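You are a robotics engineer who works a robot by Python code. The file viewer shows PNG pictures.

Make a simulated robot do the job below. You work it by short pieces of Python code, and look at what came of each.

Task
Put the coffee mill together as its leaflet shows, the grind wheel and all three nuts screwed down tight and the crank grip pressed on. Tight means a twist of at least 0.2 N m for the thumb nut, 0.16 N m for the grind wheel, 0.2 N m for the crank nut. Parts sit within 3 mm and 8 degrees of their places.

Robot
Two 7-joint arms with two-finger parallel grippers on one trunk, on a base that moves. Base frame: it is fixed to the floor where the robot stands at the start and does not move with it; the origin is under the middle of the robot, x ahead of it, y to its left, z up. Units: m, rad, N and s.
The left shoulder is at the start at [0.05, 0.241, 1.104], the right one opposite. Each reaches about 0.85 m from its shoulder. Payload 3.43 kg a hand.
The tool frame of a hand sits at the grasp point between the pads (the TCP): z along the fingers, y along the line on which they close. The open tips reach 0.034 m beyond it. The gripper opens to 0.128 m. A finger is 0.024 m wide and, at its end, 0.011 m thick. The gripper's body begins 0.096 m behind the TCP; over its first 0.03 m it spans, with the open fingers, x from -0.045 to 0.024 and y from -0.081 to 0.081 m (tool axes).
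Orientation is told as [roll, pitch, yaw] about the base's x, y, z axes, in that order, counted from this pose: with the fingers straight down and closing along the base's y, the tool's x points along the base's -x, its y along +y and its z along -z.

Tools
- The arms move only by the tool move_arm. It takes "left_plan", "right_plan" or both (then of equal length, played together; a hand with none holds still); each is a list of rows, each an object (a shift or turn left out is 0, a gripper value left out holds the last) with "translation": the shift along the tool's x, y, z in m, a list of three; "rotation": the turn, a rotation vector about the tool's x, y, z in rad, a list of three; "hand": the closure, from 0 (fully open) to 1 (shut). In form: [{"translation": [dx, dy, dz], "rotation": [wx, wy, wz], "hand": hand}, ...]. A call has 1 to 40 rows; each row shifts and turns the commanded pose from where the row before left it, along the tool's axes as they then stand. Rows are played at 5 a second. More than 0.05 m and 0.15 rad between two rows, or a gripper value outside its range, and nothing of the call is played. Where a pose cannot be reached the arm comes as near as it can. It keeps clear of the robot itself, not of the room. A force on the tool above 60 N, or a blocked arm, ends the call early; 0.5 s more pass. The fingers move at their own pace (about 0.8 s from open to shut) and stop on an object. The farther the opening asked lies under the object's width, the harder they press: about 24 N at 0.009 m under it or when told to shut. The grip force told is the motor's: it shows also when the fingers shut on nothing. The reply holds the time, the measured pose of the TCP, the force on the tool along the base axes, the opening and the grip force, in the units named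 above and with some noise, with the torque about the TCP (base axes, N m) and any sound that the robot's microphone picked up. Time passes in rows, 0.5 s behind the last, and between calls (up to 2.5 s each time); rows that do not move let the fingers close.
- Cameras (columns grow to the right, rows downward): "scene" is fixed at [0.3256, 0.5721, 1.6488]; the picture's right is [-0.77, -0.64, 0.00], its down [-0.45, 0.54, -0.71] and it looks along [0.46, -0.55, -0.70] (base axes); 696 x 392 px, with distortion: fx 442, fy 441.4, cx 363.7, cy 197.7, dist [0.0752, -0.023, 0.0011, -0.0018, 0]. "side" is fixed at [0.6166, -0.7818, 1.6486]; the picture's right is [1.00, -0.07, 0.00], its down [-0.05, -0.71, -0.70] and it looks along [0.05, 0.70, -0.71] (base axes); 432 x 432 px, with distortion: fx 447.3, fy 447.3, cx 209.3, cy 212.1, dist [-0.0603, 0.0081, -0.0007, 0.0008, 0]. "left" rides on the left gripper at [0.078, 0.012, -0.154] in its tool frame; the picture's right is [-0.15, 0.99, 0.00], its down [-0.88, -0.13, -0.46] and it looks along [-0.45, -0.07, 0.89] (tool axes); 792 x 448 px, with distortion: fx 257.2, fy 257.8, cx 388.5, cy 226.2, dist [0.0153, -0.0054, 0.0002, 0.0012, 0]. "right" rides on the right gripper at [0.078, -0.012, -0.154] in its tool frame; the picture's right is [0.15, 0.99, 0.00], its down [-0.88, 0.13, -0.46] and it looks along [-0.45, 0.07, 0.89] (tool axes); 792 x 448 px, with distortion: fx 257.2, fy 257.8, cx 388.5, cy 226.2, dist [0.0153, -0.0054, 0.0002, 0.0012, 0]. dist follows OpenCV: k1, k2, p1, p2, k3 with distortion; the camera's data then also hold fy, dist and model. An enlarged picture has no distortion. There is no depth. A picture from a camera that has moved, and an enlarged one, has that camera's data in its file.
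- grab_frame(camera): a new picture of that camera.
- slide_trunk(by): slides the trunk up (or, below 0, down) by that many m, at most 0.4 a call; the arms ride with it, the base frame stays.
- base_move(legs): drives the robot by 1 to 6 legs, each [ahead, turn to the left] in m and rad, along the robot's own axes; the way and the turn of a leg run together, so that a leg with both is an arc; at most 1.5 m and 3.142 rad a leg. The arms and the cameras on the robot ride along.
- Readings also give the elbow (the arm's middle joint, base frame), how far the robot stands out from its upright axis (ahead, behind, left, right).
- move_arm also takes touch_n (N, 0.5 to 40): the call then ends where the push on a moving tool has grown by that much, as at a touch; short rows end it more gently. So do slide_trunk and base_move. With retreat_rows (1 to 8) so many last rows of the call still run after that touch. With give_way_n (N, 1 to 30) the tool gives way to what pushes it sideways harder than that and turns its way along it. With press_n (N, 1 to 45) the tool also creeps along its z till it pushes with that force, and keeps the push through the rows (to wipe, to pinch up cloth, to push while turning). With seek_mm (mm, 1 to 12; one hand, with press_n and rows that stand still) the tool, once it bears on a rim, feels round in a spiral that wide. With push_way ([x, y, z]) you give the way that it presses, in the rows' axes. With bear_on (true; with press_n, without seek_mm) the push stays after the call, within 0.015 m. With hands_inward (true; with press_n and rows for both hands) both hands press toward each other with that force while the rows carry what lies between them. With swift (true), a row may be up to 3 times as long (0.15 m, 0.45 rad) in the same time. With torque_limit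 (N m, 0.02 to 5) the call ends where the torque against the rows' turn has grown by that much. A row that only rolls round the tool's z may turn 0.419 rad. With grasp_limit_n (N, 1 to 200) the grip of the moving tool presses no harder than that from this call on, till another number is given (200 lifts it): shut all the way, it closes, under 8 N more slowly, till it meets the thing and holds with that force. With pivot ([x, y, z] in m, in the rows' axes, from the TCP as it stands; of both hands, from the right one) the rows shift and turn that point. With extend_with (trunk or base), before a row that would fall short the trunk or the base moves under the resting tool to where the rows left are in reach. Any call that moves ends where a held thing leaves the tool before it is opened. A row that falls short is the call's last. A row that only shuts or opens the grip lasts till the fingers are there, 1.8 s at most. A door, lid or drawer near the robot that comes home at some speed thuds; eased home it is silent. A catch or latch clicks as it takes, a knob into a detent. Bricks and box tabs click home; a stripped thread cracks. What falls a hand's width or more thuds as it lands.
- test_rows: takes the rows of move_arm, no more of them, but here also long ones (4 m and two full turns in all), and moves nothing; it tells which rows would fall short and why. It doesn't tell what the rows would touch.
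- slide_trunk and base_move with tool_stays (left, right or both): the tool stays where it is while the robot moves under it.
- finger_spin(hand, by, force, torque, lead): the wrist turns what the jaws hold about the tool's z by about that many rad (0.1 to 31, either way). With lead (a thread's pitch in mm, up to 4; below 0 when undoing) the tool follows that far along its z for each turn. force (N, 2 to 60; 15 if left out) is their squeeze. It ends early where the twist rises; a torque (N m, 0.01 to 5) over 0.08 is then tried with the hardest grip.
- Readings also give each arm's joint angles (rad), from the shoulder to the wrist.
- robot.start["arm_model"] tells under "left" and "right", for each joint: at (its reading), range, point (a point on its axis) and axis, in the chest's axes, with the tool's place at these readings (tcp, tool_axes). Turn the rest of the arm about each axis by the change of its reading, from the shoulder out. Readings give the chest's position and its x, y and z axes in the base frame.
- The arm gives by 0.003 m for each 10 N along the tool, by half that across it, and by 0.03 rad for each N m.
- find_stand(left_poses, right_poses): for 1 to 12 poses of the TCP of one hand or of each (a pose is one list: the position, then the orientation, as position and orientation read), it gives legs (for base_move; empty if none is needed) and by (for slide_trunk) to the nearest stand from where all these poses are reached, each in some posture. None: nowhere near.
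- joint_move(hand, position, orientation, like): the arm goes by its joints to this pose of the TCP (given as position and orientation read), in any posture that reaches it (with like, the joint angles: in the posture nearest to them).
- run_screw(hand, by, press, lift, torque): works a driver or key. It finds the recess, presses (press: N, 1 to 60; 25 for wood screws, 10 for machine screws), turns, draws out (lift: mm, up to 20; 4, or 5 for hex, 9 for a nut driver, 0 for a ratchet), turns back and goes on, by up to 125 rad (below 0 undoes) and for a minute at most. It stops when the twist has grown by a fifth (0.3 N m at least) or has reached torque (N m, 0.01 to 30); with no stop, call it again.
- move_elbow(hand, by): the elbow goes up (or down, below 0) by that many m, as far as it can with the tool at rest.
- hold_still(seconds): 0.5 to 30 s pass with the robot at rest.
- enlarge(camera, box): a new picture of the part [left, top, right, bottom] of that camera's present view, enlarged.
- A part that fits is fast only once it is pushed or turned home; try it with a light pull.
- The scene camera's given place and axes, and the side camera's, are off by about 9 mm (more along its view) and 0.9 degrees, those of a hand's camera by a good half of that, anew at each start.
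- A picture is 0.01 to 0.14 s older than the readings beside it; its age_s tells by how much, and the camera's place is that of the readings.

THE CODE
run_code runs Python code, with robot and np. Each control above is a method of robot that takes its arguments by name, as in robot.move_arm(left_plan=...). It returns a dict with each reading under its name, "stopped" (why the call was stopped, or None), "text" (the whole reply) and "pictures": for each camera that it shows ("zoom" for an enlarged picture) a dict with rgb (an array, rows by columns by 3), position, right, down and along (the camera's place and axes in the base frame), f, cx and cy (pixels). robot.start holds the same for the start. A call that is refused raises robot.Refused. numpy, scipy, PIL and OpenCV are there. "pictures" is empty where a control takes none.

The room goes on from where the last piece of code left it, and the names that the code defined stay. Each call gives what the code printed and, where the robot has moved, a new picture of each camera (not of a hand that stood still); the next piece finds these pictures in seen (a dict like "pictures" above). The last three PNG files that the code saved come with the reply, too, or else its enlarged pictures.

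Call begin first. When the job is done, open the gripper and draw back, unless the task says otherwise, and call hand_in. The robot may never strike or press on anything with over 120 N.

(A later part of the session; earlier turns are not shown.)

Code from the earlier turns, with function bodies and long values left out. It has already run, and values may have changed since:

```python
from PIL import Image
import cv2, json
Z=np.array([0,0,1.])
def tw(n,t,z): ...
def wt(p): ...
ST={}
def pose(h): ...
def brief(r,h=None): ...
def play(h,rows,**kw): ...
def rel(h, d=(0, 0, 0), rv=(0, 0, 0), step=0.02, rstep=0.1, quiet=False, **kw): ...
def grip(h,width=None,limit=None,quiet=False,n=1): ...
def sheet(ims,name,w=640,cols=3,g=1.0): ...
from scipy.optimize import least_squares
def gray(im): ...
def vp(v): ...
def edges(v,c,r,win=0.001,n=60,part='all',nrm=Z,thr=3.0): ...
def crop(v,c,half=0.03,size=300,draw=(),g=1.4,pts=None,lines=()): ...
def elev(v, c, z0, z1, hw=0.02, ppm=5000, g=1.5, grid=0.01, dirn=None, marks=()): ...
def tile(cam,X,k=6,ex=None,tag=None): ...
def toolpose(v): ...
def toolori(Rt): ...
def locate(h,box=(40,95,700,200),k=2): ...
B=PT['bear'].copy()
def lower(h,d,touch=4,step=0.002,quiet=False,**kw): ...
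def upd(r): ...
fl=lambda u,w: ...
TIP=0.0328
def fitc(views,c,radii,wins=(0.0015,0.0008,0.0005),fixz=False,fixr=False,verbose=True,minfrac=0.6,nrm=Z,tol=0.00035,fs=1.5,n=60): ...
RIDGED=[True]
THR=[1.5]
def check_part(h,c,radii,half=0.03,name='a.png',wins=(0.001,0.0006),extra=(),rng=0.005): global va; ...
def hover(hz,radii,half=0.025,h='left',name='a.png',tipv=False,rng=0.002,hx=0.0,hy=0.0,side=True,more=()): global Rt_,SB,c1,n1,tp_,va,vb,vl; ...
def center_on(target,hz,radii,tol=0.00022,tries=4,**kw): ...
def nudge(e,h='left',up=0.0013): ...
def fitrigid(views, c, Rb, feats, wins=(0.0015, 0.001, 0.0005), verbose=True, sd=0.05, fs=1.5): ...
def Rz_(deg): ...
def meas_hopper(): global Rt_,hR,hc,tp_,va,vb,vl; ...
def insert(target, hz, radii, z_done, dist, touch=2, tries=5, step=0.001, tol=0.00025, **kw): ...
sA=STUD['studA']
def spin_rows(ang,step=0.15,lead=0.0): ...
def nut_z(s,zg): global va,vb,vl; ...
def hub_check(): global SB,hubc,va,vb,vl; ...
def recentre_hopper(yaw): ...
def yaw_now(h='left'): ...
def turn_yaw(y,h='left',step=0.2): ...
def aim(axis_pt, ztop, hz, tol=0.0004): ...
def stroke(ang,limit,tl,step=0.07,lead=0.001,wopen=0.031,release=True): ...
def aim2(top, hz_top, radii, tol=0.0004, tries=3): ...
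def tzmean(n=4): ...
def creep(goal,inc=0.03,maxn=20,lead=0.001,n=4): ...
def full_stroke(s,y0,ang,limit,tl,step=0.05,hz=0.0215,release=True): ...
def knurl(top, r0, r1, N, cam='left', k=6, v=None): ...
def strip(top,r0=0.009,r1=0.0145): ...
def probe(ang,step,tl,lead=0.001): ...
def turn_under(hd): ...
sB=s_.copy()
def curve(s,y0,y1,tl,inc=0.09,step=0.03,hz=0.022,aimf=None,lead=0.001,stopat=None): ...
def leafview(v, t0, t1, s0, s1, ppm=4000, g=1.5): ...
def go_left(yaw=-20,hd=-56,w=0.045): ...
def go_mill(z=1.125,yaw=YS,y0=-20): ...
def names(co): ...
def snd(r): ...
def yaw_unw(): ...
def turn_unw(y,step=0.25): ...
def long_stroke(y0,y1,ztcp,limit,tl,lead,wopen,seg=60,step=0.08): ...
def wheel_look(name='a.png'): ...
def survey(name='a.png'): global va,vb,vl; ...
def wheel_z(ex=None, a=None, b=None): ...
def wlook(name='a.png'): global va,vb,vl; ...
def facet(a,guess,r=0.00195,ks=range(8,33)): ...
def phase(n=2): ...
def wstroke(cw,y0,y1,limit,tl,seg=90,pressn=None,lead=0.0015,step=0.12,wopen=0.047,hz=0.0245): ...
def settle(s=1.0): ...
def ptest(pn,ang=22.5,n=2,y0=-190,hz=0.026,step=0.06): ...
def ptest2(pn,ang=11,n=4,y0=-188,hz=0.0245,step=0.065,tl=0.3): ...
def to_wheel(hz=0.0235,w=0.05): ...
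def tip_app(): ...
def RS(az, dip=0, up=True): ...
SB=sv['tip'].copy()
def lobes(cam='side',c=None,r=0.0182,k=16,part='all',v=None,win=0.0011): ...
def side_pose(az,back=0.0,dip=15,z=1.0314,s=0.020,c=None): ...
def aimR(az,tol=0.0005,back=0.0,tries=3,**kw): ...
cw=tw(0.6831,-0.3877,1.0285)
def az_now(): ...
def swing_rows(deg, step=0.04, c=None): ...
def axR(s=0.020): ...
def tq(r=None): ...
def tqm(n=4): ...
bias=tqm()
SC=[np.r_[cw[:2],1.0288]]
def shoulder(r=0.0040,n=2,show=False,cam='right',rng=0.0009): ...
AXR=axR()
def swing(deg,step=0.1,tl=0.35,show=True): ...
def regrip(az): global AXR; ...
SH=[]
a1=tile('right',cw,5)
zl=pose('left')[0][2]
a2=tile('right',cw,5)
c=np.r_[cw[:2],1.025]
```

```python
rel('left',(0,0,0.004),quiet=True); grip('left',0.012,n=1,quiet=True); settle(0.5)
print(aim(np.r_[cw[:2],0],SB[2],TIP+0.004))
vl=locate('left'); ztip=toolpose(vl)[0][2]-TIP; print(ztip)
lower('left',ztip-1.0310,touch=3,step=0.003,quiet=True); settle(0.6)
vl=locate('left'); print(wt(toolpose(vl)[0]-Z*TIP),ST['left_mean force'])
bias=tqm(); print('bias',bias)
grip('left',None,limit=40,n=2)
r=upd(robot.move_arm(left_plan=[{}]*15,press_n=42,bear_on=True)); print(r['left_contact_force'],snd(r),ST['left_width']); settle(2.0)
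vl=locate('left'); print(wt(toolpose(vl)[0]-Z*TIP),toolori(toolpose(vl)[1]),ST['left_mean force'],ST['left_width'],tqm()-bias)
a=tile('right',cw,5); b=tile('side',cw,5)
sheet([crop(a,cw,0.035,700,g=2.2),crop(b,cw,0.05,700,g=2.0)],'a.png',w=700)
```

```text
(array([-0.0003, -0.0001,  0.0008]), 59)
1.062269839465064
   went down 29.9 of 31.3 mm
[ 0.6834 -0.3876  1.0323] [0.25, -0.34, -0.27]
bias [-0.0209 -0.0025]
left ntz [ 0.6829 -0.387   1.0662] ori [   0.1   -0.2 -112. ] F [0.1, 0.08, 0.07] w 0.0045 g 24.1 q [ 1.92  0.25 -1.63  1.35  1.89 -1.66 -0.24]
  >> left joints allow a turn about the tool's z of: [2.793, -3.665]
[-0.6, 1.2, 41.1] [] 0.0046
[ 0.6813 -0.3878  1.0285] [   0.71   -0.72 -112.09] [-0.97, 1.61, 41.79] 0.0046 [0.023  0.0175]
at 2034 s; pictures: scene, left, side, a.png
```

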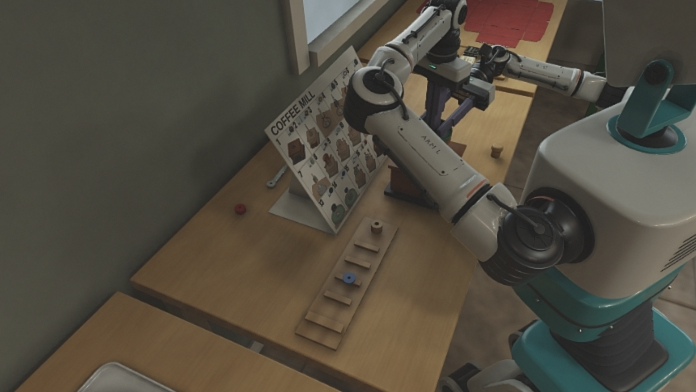

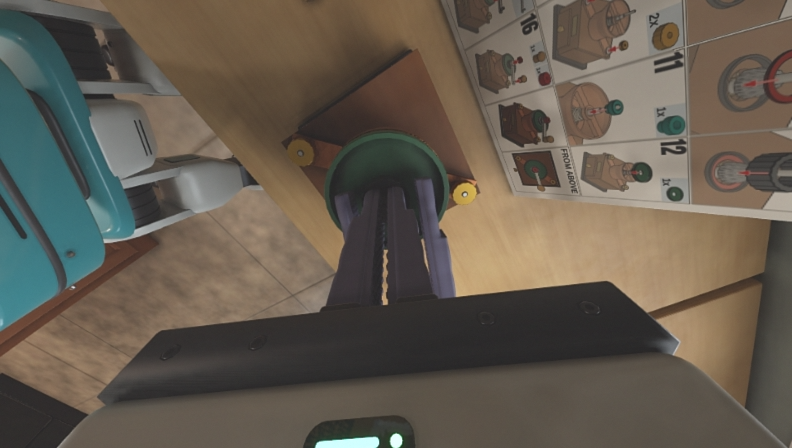

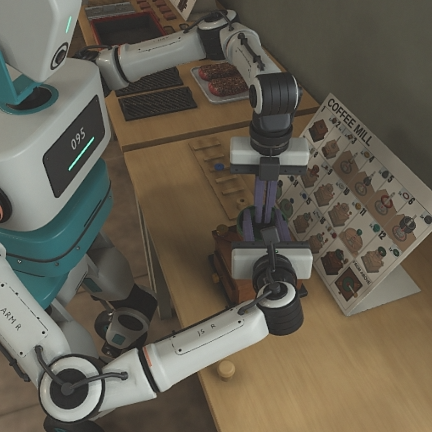

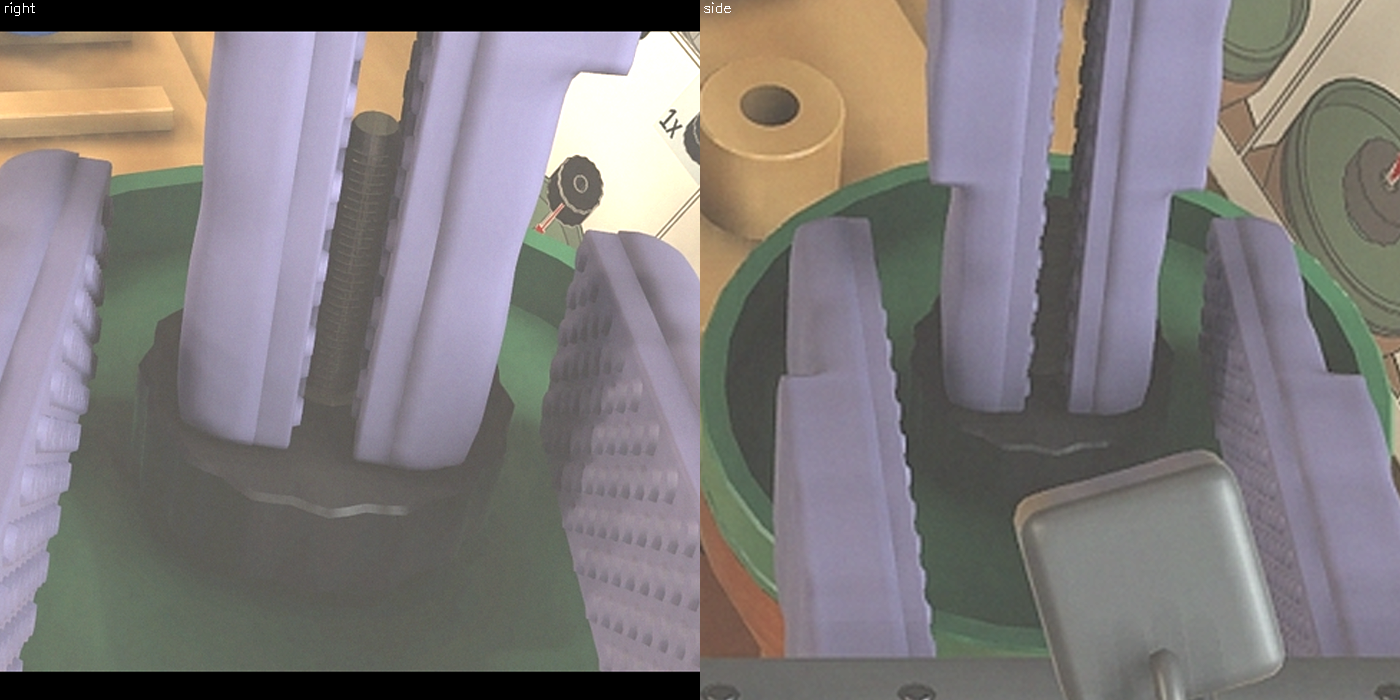

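```python
play('right',swing_rows(-(79-az_now()),0.08)); settle(0.6); print(aimR(79)); AXR=axR(); bias=tqm(); print(bias)
grip('right',None,limit=40,n=2,quiet=True); print('w',ST['right_width'],ST['right_mean force'],ST['left_mean force'],tqm(2)-bias)
for k in range(2):
    r,t=swing(11,0.1,0.42,show=False)
    if r['stopped']: break
print([np.round(np.array(tq(settle(0.5)))-bias,2) for i in range(4)])
```

```text
[-0.45 -0.27  0.54]
[-0.0046  0.    ]
w 0.0349 [-2.01, -1.05, 0.13] [-0.04, 2.35, 41.69] [0.1583 0.145 ]
az 68.5 twist R,L [0.247 0.23 ] FR [-3.1, -0.5, 0.7] FL [1.9, 3.1, 41.2] w 0.0355 [] 
az 57.7 twist R,L [0.315 0.23 ] FR [-3.4, -1.8, 0.8] FL [1.7, 3.6, 42.1] w 0.0355 [] 
[array([0.25, 0.28]), array([0.27, 0.25]), array([0.2 , 0.23]), array([0.23, 0.23])]
at 2045 s; pictures: scene, right, side, 3422_zoom.png, 3426_zoom.png, 3427_zoom.png
```

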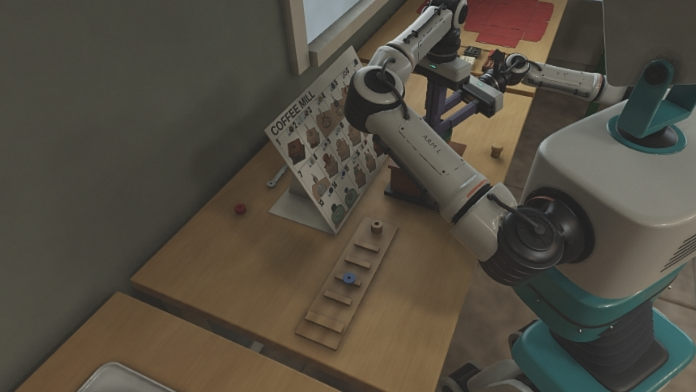

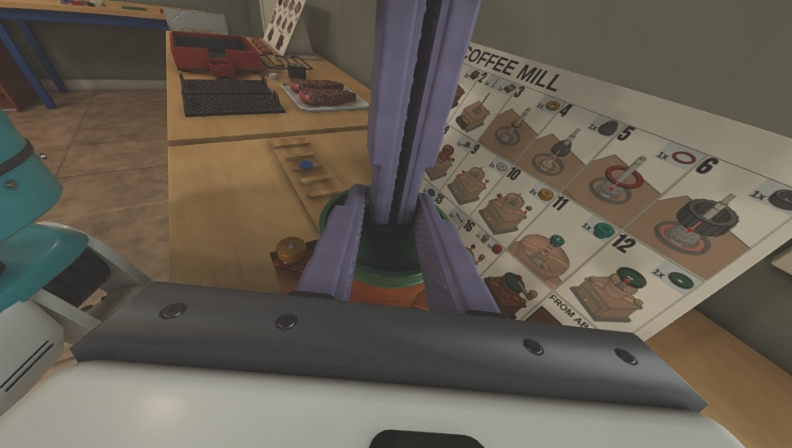

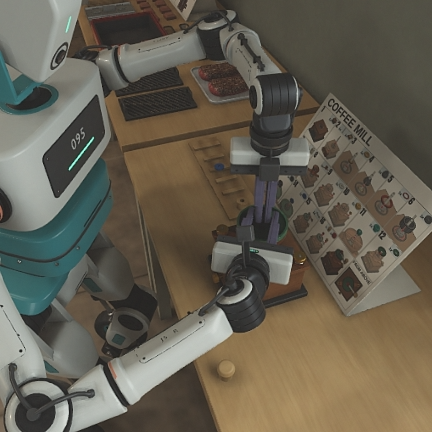

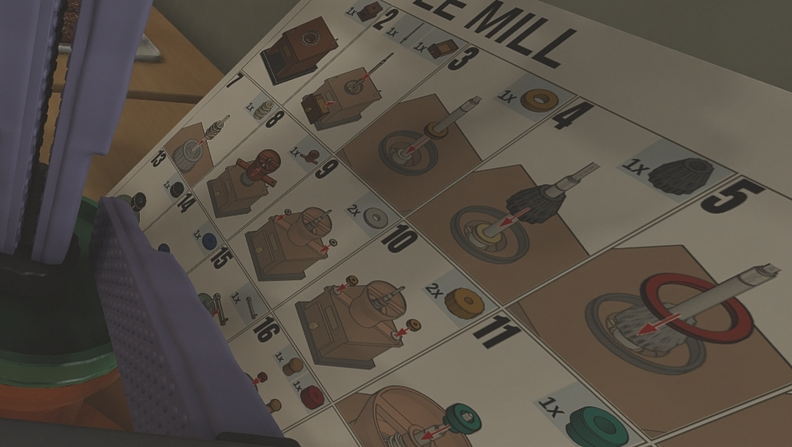

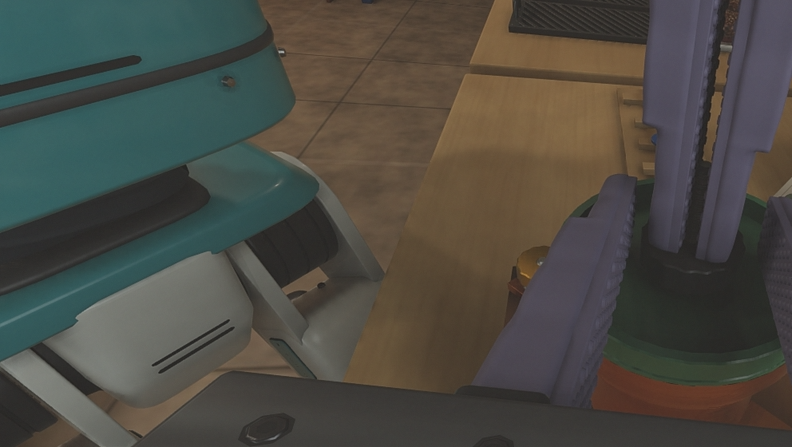

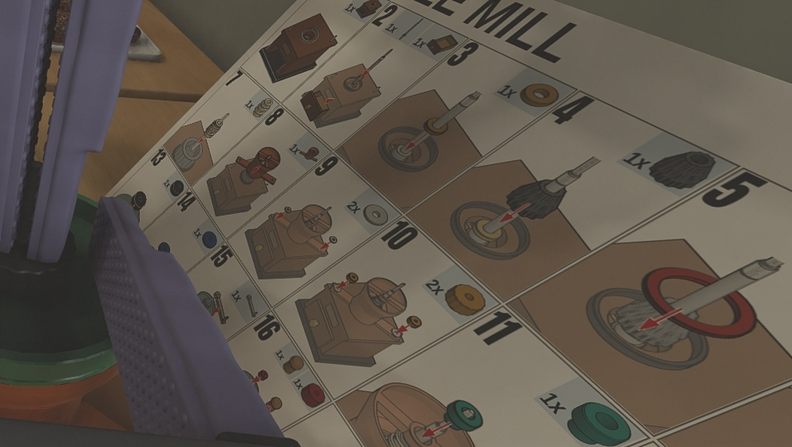

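```python
def unload(h='left',step=0.005):
    settle(0.5)
    for i in range(8):
        Fz=ST[h+'_mean force'][2]
        if Fz<2: break
        rel(h,(0,0,min(0.008,max(0.0015,Fz*0.00045))),step=0.004,quiet=True); settle(0.5)
    print('unloaded',ST[h+'_mean force'])
print('az at end',az_now())
grip('right',0.048,n=1,quiet=True); unload(); grip('left',0.012,n=1,quiet=True); rel('left',(0,0,0.034),step=0.005,quiet=True); settle(0.6)
SC[0]=np.r_[cw[:2],1.0283]; SH=[]
def wheel_phase():
    vr=locate('right'); a=tile('right',cw,5,vr['ex']); b=tile('side',cw,6)
    RIDGED[0]=True; th=THR[0]; THR[0]=1.5
    c_,_,_=fitc([a],cw,[(0.0182,'far')],wins=(0.003,0.002,0.001),fixr=True,fixz=True,verbose=False,minfrac=0.3); RIDGED[0]=False; THR[0]=th
    return lobes(v=a,c=c_,part='far',win=0.0009),lobes(v=a,c=c_,part='near',win=0.0009)
print('shaft',shoulder(rng=0.0018),'wheel',wheel_phase())
RIDGED[0]=True; THR[0]=1.5; c_,_,_=fitc([a2],cw-Z*0.003,[(0.0182,'far')],wins=(0.003,0.002,0.001),fixr=True,fixz=True,minfrac=0.3); RIDGED[0]=False; THR[0]=2.5
print('wheel before',lobes(v=a2,c=c_,part='far',win=0.0009))
a=tile('right',cw,5); c=np.r_[cw[:2],1.025]
Image.fromarray(np.hstack([elev(u,c,1.0,1.04,0.02,16000,g=2.4,grid=0.002) for u in (a2,a)])).save('a.png')
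```

```text
az at end 57.48568314122222
unloaded [-0.41, 0.08, 1.99]
shaft ((-3.6, 0.029), (-0.3, -0.5)) wheel ((9.1, 0.35), (9.2, 0.38))
[ 0.6829 -0.388   1.0255] r [18.2] good 1 / 1 [0.9]
wheel before (4.7, 0.29)
at 2056 s; pictures: scene, right, left, side, a.png
```

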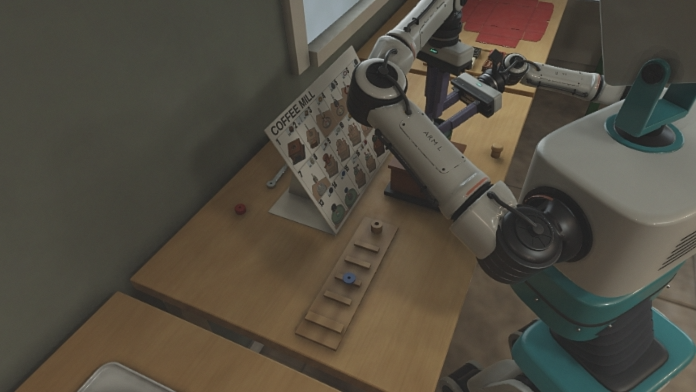

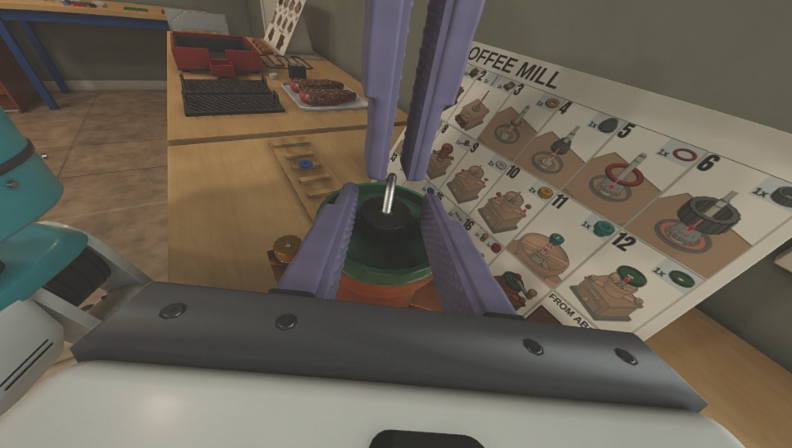

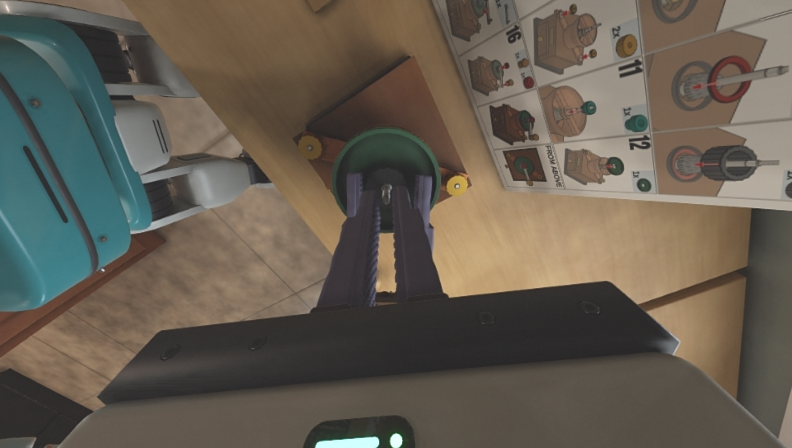

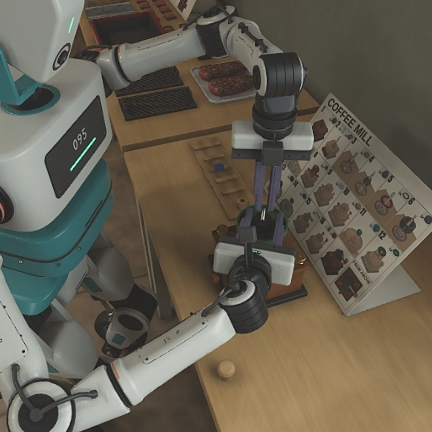

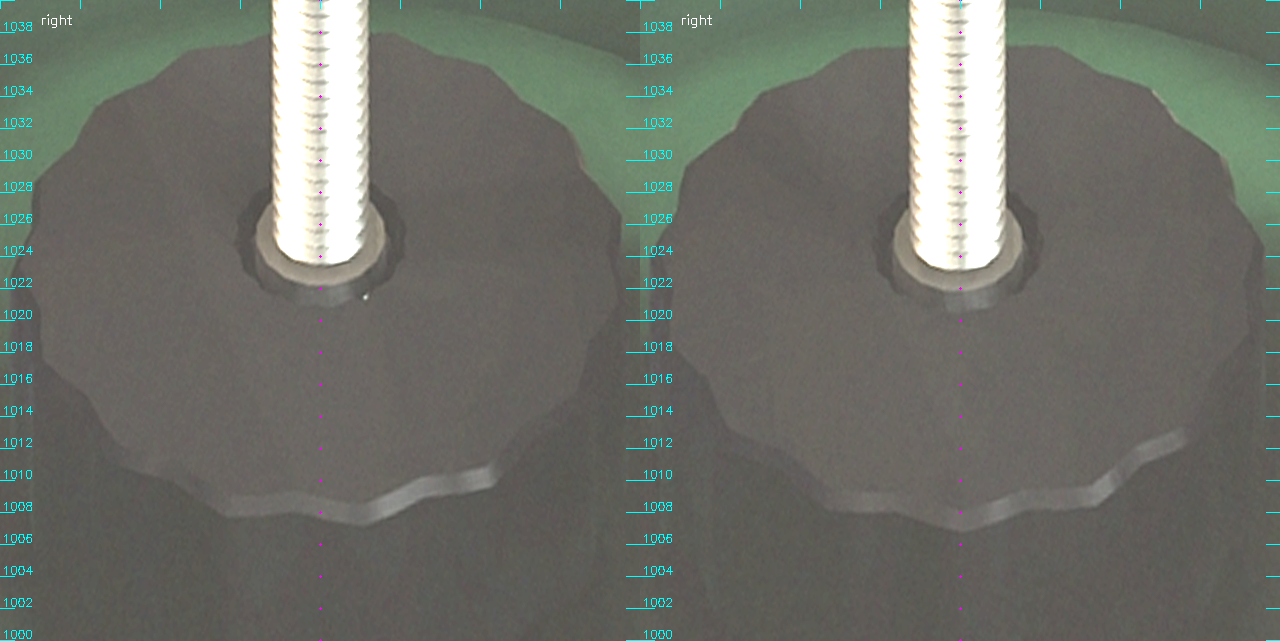

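```python
rel('left',(0,0,0.002),quiet=True); grip('left',None,limit=40,n=2,quiet=True); settle(0.5)
vl=locate('left'); e=wt(np.r_[cw[:2],SB[2]]+Z*(TIP+0.003)-toolpose(vl)[0]); rel('left',e,step=0.003,touch_n=3,quiet=True); settle(0.6); print(aim(np.r_[cw[:2],0],SB[2],TIP+0.003))
def heights():
    vl=locate('left'); vr=locate('right'); tp_,Rt_=toolpose(vl)
    a=tile('left',cw,5,vl['ex']); b=tile('right',cw,4,vr['ex']); s=tile('side',cw,6)
    RIDGED[0]=True; THR[0]=1.5
    c_,_,g=fitc([a,b,s],cw,[(0.0182,'far')],wins=(0.002,0.0012,0.001),fixr=True,verbose=False,minfrac=0.2); RIDGED[0]=False; THR[0]=2.5
    a3=tile('left',cw,3.5,vl['ex']); b3=tile('right',cw,3,vr['ex'])
    l_,_,g2=fitc([a3,b3,s],np.r_[B[:2],1.0207],[(0.04588,'all')],wins=(0.002,0.001,0.0005),fixr=True,verbose=False,minfrac=0.2)
    return 'tips %.2f wheel %.2f lid %.2f'%(((tp_+Rt_[:,2]*TIP)[2]-1)*1000,(c_[2]-1)*1000,(l_[2]-1)*1000),np.round(wt(c_)[:2]*1000,1)
print(0,heights())
lower('left',0.006,touch=2,step=0.001,quiet=True); settle(0.6)
for pn in (3,6,10,16,25,40):
    upd(robot.move_arm(left_plan=[{}]*8,press_n=pn)); settle(0.6); print(ST['left_mean force'][2],heights())
unload(); rel('left',(0,0,0.003),quiet=True); settle(0.6); print(0,heights())
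Image.fromarray(np.zeros((8,8,3),np.uint8)).save('a.png')
```

```text
(array([-0.0005, -0.0004, -0.0002]), 61)
0 ('tips 61.86 wheel 27.75 lid 20.29', array([ 683.1, -387.6]))
   went down 2.2 of 6.0 mm
4.39 ('tips 58.69 wheel 27.79 lid 20.29', array([ 682.9, -387.5]))
6.25 ('tips 58.67 wheel 27.82 lid 20.28', array([ 683.2, -387.4]))
9.87 ('tips 58.62 wheel 27.75 lid 20.31', array([ 682.8, -387.6]))
17.3 ('tips 58.51 wheel 27.73 lid 20.29', array([ 683. , -387.9]))
24.34 ('tips 58.37 wheel 27.69 lid 20.31', array([ 683. , -388.2]))
40.69 ('tips 58.26 wheel 27.94 lid 20.33', array([ 682.4, -389.2]))
unloaded [0.41, 0.28, 0.18]
0 ('tips 62.52 wheel 27.84 lid 20.36', array([ 683.1, -387.5]))
at 2090 s; pictures: scene, left, side, a.png
```

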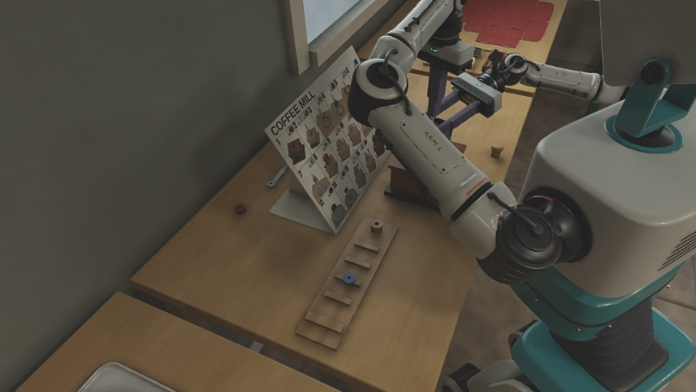

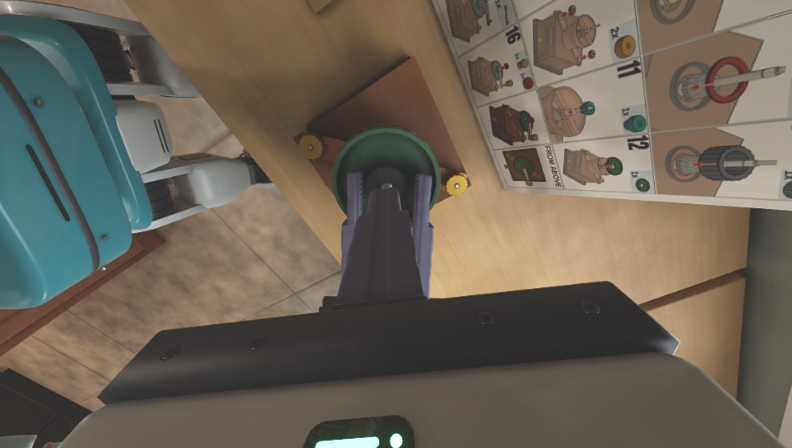

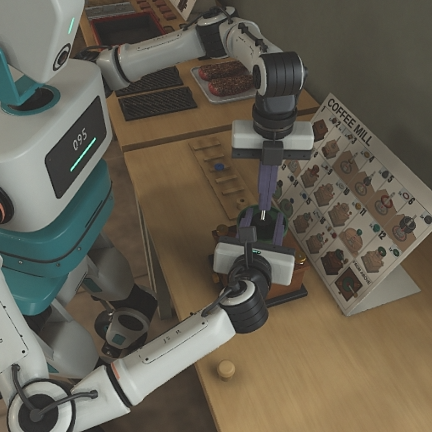

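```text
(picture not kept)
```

```python
def bear_tip(pn=42):
    vl=locate('left'); e=wt(np.r_[cw[:2],SB[2]]+Z*(TIP+0.003)-toolpose(vl)[0]); rel('left',e,step=0.003,touch_n=3,quiet=True); settle(0.6); aim(np.r_[cw[:2],0],SB[2],TIP+0.003)
    lower('left',0.006,touch=2,step=0.001,quiet=True); r=upd(robot.move_arm(left_plan=[{}]*10,press_n=pn,bear_on=True)); print('bear',r['left_contact_force'],snd(r))
def relphase():
    global SH
    SH=[]; s=shoulder(rng=0.0022); SC[0]=SC[0]+tw(s[1][0]*0.0005,s[1][1]*0.0005,0); w=wheel_phase()
    return s[0][0],w[0][0],w[1][0],round((w[0][0]-s[0][0]+11.25)%22.5-11.25,1),s[0][1]
bear_tip(43); print(relphase())
regrip(85); bias=np.array([-0.005,-0.005]); print(relphase())
for k in range(4):
    r,t=swing(11.2,0.006,0.4,show=False); print('   shaft, wheel, rel',relphase())
    if r['stopped']: break
Image.fromarray(np.zeros((8,8,3),np.uint8)).save('a.png')
```

```text
went down 4.4 of 6.0 mm
bear [1.2, 1.0, 43.3] []
(-3.8, 9.1, 9.7, -9.6, 0.033)
regrip [-0.02  0.02 -0.41] w 0.0368 [-0.57, -0.37, 0.47] [1.18, 0.46, 41.4]
(-3.9, 9.7, 8.8, -8.9, 0.028)
az 74.5 twist R,L [ 0.194 -0.005] FR [-3.1, 0.3, 1.8] FL [1.6, 0.1, 41.2] w 0.0365 [] 
   shaft, wheel, rel (-8.5, 4.0, 4.7, -10.0, 0.031)
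az 62.7 twist R,L [-0.014  0.055] FR [-3.1, 0.1, 0.2] FL [2.8, 0.1, 40.8] w 0.0349 [] 
   shaft, wheel, rel (-9.2, 5.9, 4.3, -7.4, 0.027)
az 52.4 twist R,L [0.229 0.055] FR [-3.8, -0.4, 0.3] FL [1.7, 1.4, 40.7] w 0.0343 [] 
   shaft, wheel, rel (4.9, -3.5, 4.0, -8.4, 0.026)
az 40.9 twist R,L [0.263 0.045] FR [-4.5, -2.0, -0.5] FL [2.3, 2.1, 40.7] w 0.0343 [] 
   shaft, wheel, rel (-7.4, 7.3, 8.4, -7.8, 0.028)
at 2141 s; pictures: scene, right, left, side, a.png
```

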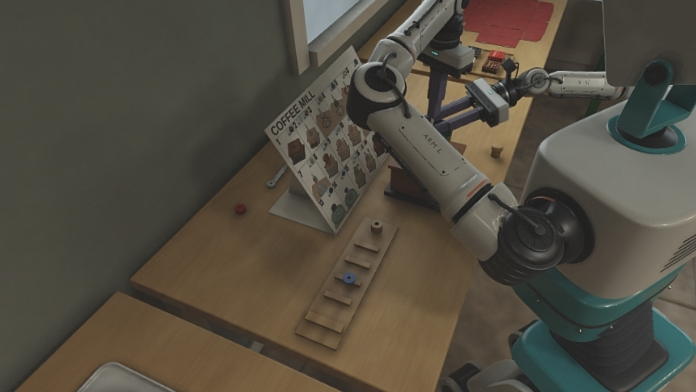

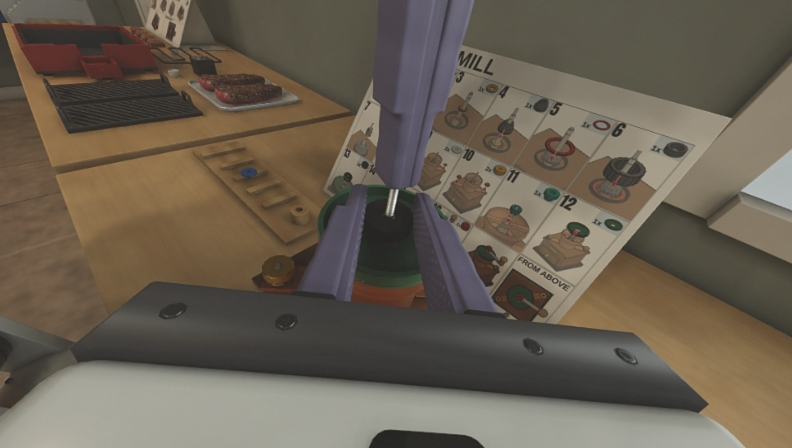

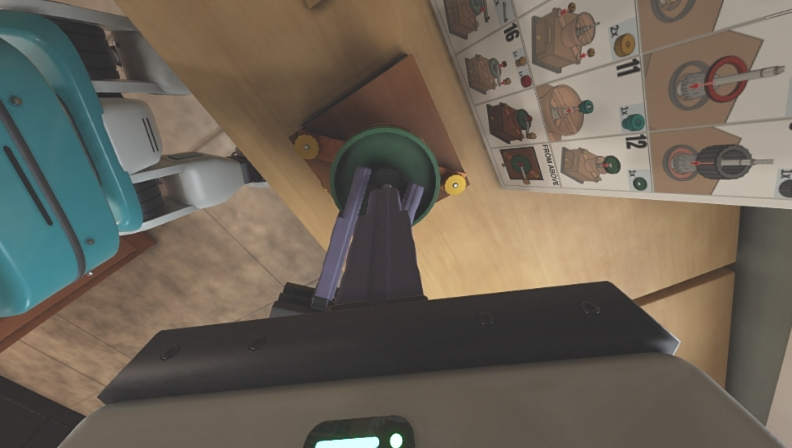

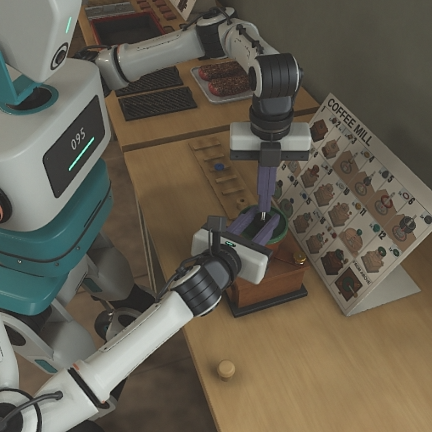

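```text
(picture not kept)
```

```python
grip('right',0.048,n=1,quiet=True); unload(); rel('left',(0,0,0.003),quiet=True); grip('left',0.012,n=1,quiet=True)
def flat_az(lo):
    w=wheel_phase()[0][0]; az=w-11.25
    while az<lo: az+=22.5
    return az
az1=flat_az(62); print(az1)
play('right',swing_rows(-(az1-az_now()),0.1)); settle(0.6); print(aimR(az1)); AXR=axR()
turn_unw(az1-11-180); settle(0.5); print(aim(np.r_[cw[:2],0],SB[2],TIP+0.003))
lower('left',0.017,touch=3,step=0.003,quiet=True); settle(0.5); bias=tqm(); SC[0]=np.r_[cw[:2],1.0283]
grip('left',None,limit=40,n=2,quiet=True); grip('right',None,limit=40,n=2,quiet=True); print(ST['right_width'],relphase())
for step in (0.14,0.03,0.008):
    r,t=swing(7.5,step,0.3,show=False); print('   shaft, wheel, rel',relphase())
Image.fromarray(np.hstack(SH)).save('a.png')
```

```text
unloaded [0.41, -0.16, -0.25]
62.45
[ 0.16 -0.17  0.51]
(array([0.0003, 0.0002, 0.0009]), 23)
   went down 15.4 of 17.0 mm
0.037 (-6.5, 4.8, 6.4, -11.2, 0.024)
az 55.1 twist R,L [ 0.034 -0.03 ] FR [-2.8, -0.1, 0.0] FL [1.5, -1.1, 0.1] w 0.037 [] 
   shaft, wheel, rel (8.2, -2.0, -1.4, -10.2, 0.02)
az 47.7 twist R,L [0.045 0.02 ] FR [-1.1, 0.4, 0.1] FL [1.7, -0.1, 0.1] w 0.037 [] 
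   shaft, wheel, rel (0.7, -8.0, -9.5, -8.7, 0.025)
az 40.3 twist R,L [0.035 0.02 ] FR [-2.9, 0.9, -0.4] FL [2.3, -1.1, -0.4] w 0.037 [] 
   shaft, wheel, rel (-7.1, 7.0, 5.9, -8.4, 0.025)
at 2167 s; pictures: scene, left, side, a.png
```

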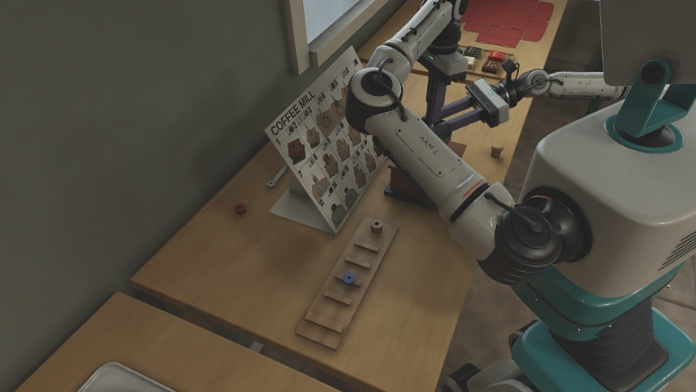

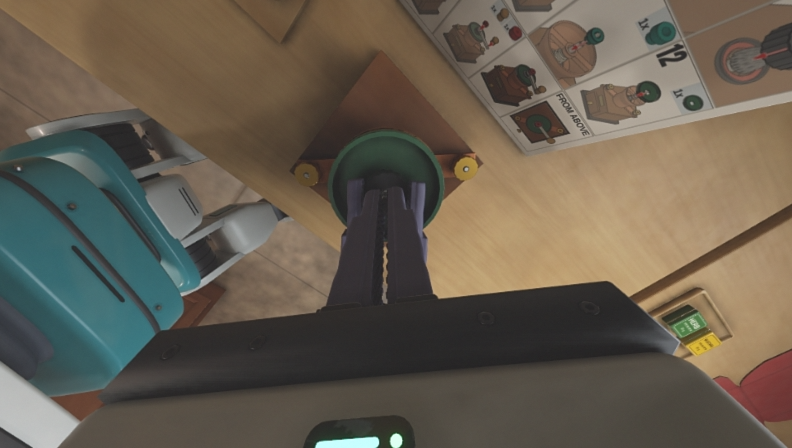

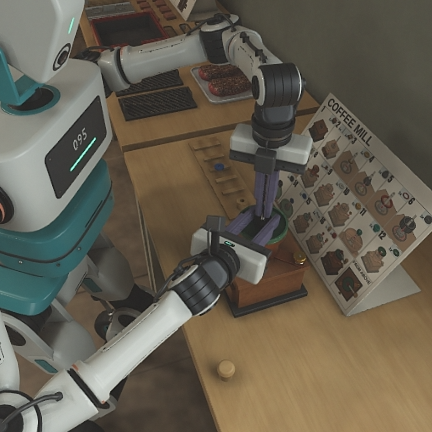

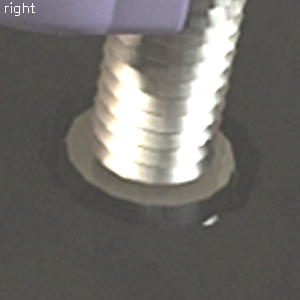

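```python
grip('right',0.048,n=1,quiet=True); grip('left',0.012,n=1,quiet=True); rel('left',(0,0,0.019),step=0.004,quiet=True); turn_unw(-112); grip('left',None,limit=40,n=2,quiet=True); settle(0.5)
bear_tip(45)
LOG=[]; REL=[0.0,None]
def track(sign):
    ph=relphase(); s=ph[0]
    return ph
def series(deg,n,step=0.012,tl=0.45):
    ph=relphase(); s0=ph[0]; w0=ph[1]
    for k in range(n):
        a0=az_now(); r=upd(robot.move_arm(right_plan=swing_rows(deg,step),torque_limit=tl)); t=np.array(tq(r))-bias; t2=np.array(tq(settle(0.5)))-bias
        ph=relphase(); da=a0-az_now()
        ds=-((ph[0]-s0+deg/2+11.25)%22.5-11.25-deg/2); dw=-((ph[1]-w0+deg/2+11.25)%22.5-11.25-deg/2); s0,w0=ph[0],ph[1]; REL[0]+=dw-ds
        LOG.append((REL[0],t[0],t[1])); print('hand %.1f wheel %.1f shaft %.1f | thread %.1f | R %.2f %.2f L %.2f %.2f'%(da,dw,ds,REL[0],t[0],t2[0],t[1],t2[1]),r['right_contact_force'],ST['right_width'],ph[4],[s[:50] for s in snd(r)])
        if r['stopped']: return True
    return False
play('right',swing_rows(-(40-az_now()),0.1)) if abs(40-az_now())>1 else None
print(aimR(40)); AXR=axR(); bias=tqm(); print(bias); grip('right',None,limit=40,n=2,quiet=True)
series(-7.5,6)
Image.fromarray(np.zeros((8,8,3),np.uint8)).save('a.png')
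```

```text
went down 2.2 of 6.0 mm
bear [-0.3, -0.1, 44.4] []
[-0.31  0.17  0.03]
[0.0108 0.0075]
hand -7.5 wheel -7.4 shaft -7.4 | thread 0.0 | R -0.19 -0.08 L -0.08 -0.07 [1.5, -0.1, 2.4] 0.0369 0.031 []
hand -7.3 wheel -6.5 shaft -7.0 | thread 0.5 | R -0.13 -0.12 L -0.08 -0.07 [0.0, -0.7, 2.9] 0.0369 0.03 []
hand -7.3 wheel -7.1 shaft -6.9 | thread 0.3 | R -0.18 -0.11 L -0.09 -0.12 [1.1, -0.7, 3.8] 0.0369 0.029 []
hand -7.7 wheel -6.9 shaft -6.9 | thread 0.3 | R -0.25 -0.07 L -0.10 -0.08 [0.1, -1.1, 0.3] 0.0371 0.032 []
hand -7.3 wheel -6.5 shaft -5.8 | thread -0.4 | R -0.10 -0.08 L -0.08 -0.10 [2.1, -1.3, 1.6] 0.0371 0.027 []
hand -7.6 wheel -5.3 shaft -5.1 | thread -0.6 | R -0.15 -0.07 L -0.05 -0.10 [2.6, -0.7, 1.3] 0.037 0.031 []
at 2203 s; pictures: scene, right, left, side, a.png
```

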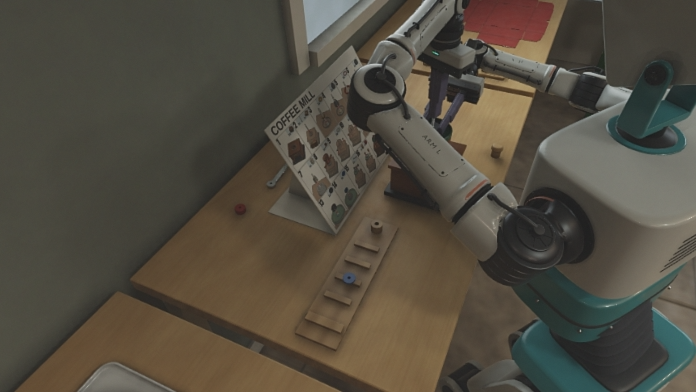

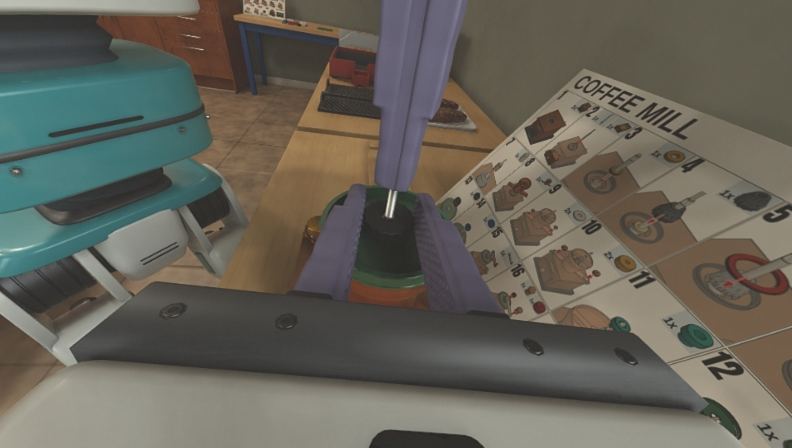

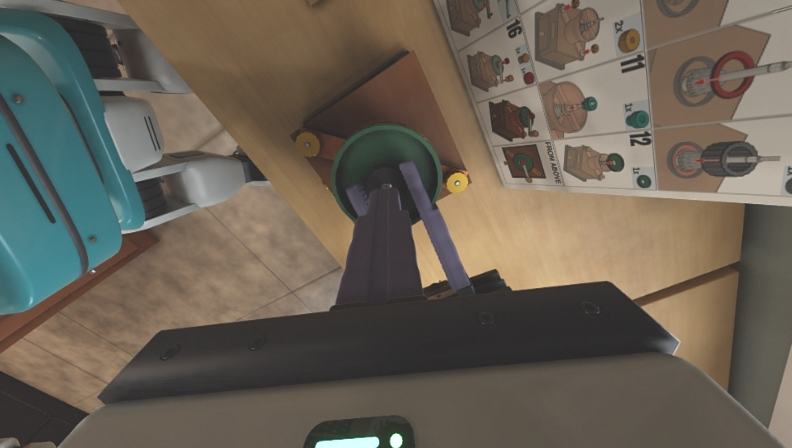

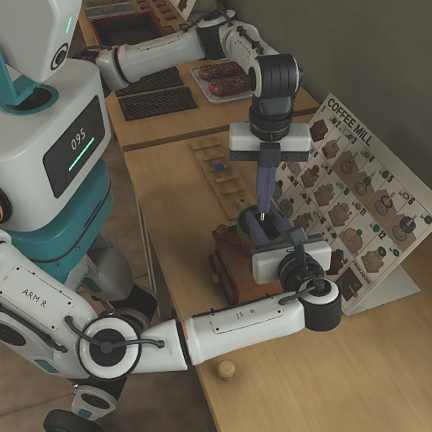

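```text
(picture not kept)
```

```python
grip('right',0.06,n=1,quiet=True); unload(); rel('left',(0,0,0.03),step=0.006,quiet=True); settle(0.8)
def avg_tile(cam,c,k,ex,n=6):
    ts=[tile(cam,c,k,ex) for i in range(n)]; a=dict(ts[0]); g0=gray(a['rgb']).astype(np.float32); acc=np.zeros(a['rgb'].shape,np.float32)
    for t_ in ts:
        sh,_=cv2.phaseCorrelate(g0,gray(t_['rgb']).astype(np.float32)); acc+=cv2.warpAffine(t_['rgb'].astype(np.float32),np.array([[1,0,-sh[0]],[0,1,-sh[1]]]),g0.shape[::-1],borderMode=cv2.BORDER_REFLECT)
    a['rgb']=np.clip(acc/n*2.0,0,255).astype(np.uint8); a.pop('_sm',None); return a
def offset(show='a.png'):
    s=shoulder(rng=0.0022); g=SC[0]+tw(s[1][0]*0.001,s[1][1]*0.001,0)
    vr=locate('right'); a=avg_tile('right',cw,6,vr['ex']); th=THR[0]; THR[0]=1.0
    cs,rs,_=fitc([a],g,[(0.0040,'near')],wins=(0.0003,0.0002),fixz=True,minfrac=0.3,verbose=False)
    # outline of the wheel's top face, all round
    RIDGED[0]=True
    co,ro,_=fitc([a],cs-Z*0.0004,[(0.0182,'far')],wins=(0.001,0.001),fixz=True,minfrac=0.3,verbose=False); RIDGED[0]=False
    e=edges(a,cs-Z*0.0003,0.00525,0.00035,n=240,thr=1.0); p_,Rn=vp(a); THR[0]=th
    d=np.c_[(e[:,0]-a['cx'])/a['f'],(e[:,1]-a['cy'])/a['f'],np.ones(len(e))]@Rn.T; h=(cs-p_)*[1,1,0]; h/=np.linalg.norm(h)
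    def f(x):
        X=p_+d*((cs[2]-x[0]-p_[2])/d[:,2])[:,None]-cs; th_=np.arctan2(X[:,1],X[:,0]); return (np.hypot(X[:,0],X[:,1])-x[1]-x[2]*np.cos(16*th_)-x[3]*np.sin(16*th_))*1e3
    o=least_squares(f,[0.0003,0.00525,0,0],loss='cauchy',f_scale=0.05,x_scale=1e-4); k=-(cs-p_)[2]/np.hypot(*(cs-p_)[:2])
    print('shoulder r %.2f'%(rs[0]*1000),'hole: dz %.2f r %.2f'%(o.x[0]*1000,o.x[1]*1000),'inl %.2f'%np.mean(np.abs(o.fun)<0.08),'| outline dz %.2f r %.2f'%((0.0004-((co-cs)@h)*k)*1000,ro[0]*1000))
    sheet([crop(a,cs,0.008,700,g=1.3,draw=[(cs,rs[0]),(cs-Z*o.x[0],o.x[1])]),crop(a,cs,0.008,700,g=1.3)],show,w=700)
offset(); play('right',swing_rows(25,0.1)); settle(0.8); offset('b.png')
```

```text
unloaded [0.35, -0.09, 0.23]
shoulder r 3.97 hole: dz 0.18 r 5.25 inl 0.80 | outline dz 0.49 r 18.32
shoulder r 3.99 hole: dz 0.20 r 5.25 inl 0.82 | outline dz 0.42 r 18.26
at 2217 s; pictures: scene, right, left, side, a.png, b.png
```

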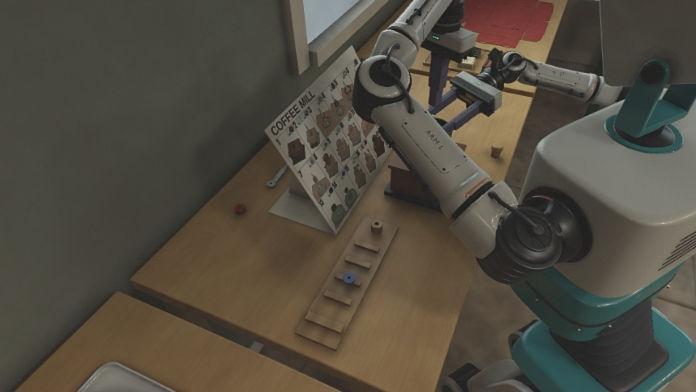

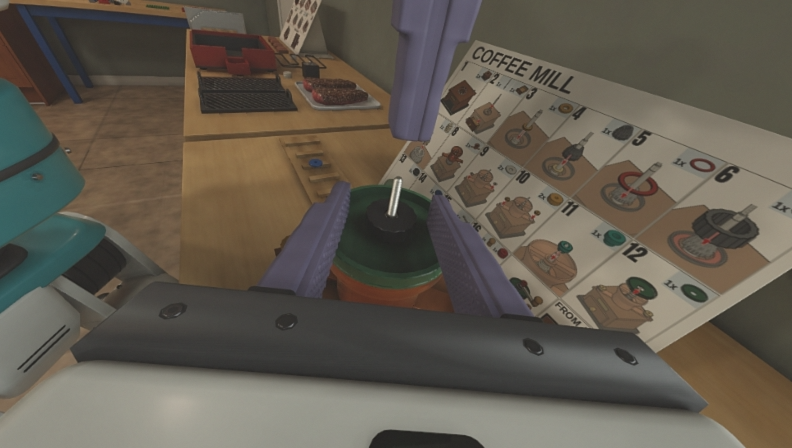

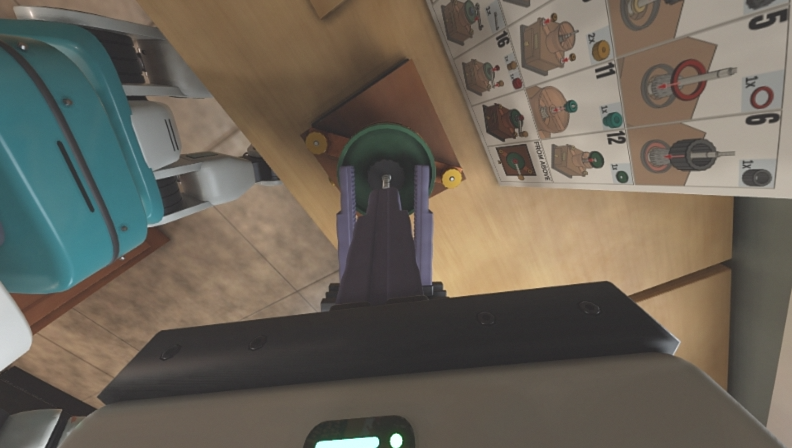

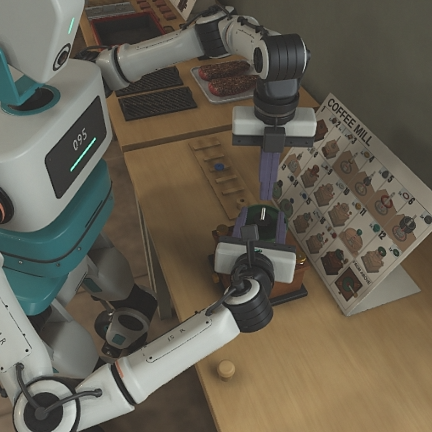

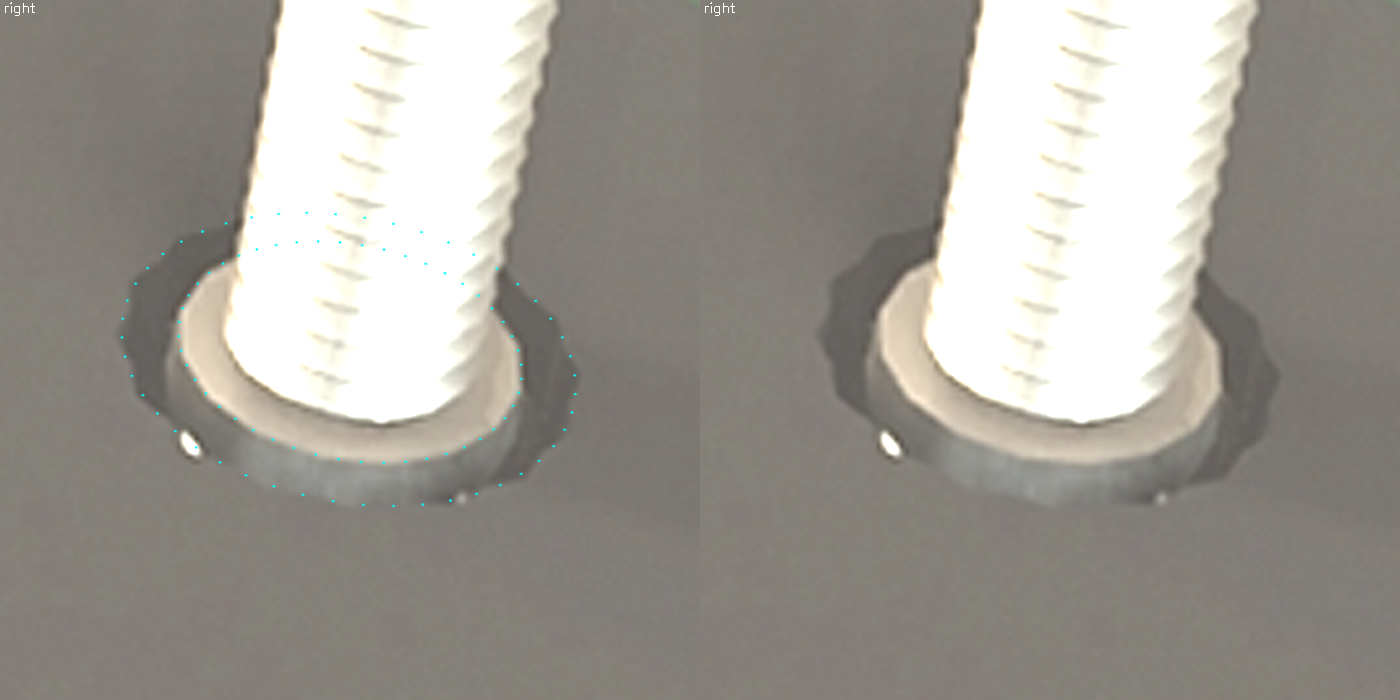

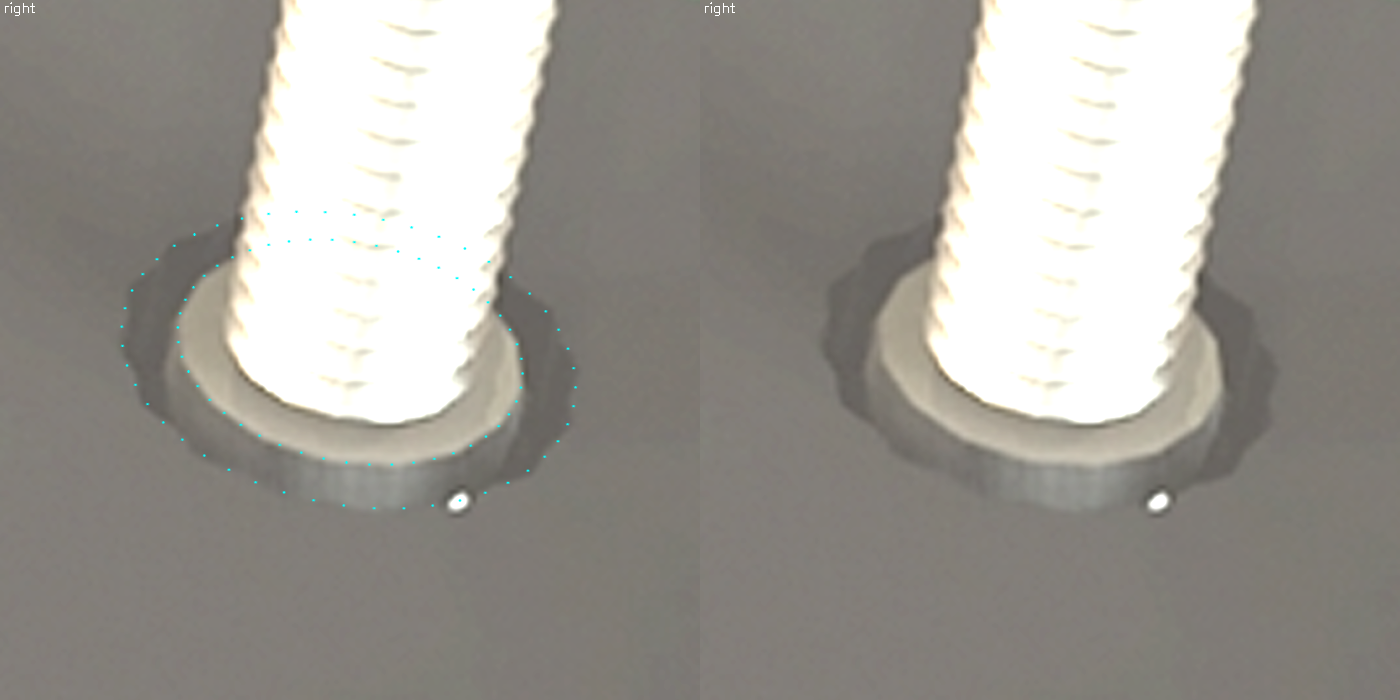

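```python
play('right',[{'translation':[0.002,0,-0.014]}]*5); settle(0.9); brief(ST,'right')
vl=locate('left'); vr=locate('right')
ims=[]
for nm,s in (('A',sA),('B',sB)):
    vs=[tile('left',s,6,vl['ex']),tile('side',s,6),tile('right',s,6,vr['ex'])]
    for u in vs: ims.append(crop(u,s,0.018,450,g=1.8))
Image.fromarray(np.vstack([np.hstack(ims[:3]),np.hstack(ims[3:])])).save('a.png')
```

```text
right ntz [ 0.6375 -0.46    1.0636] ori [  -1.    74.5 -120.8] F [-0.15, 0.17, 0.02] w 0.0598 g 0.0 q [ 1.11  0.75 -0.99  1.56 -0.79  1.1  -1.15]
at 2219 s; pictures: scene, right, side, a.png
```

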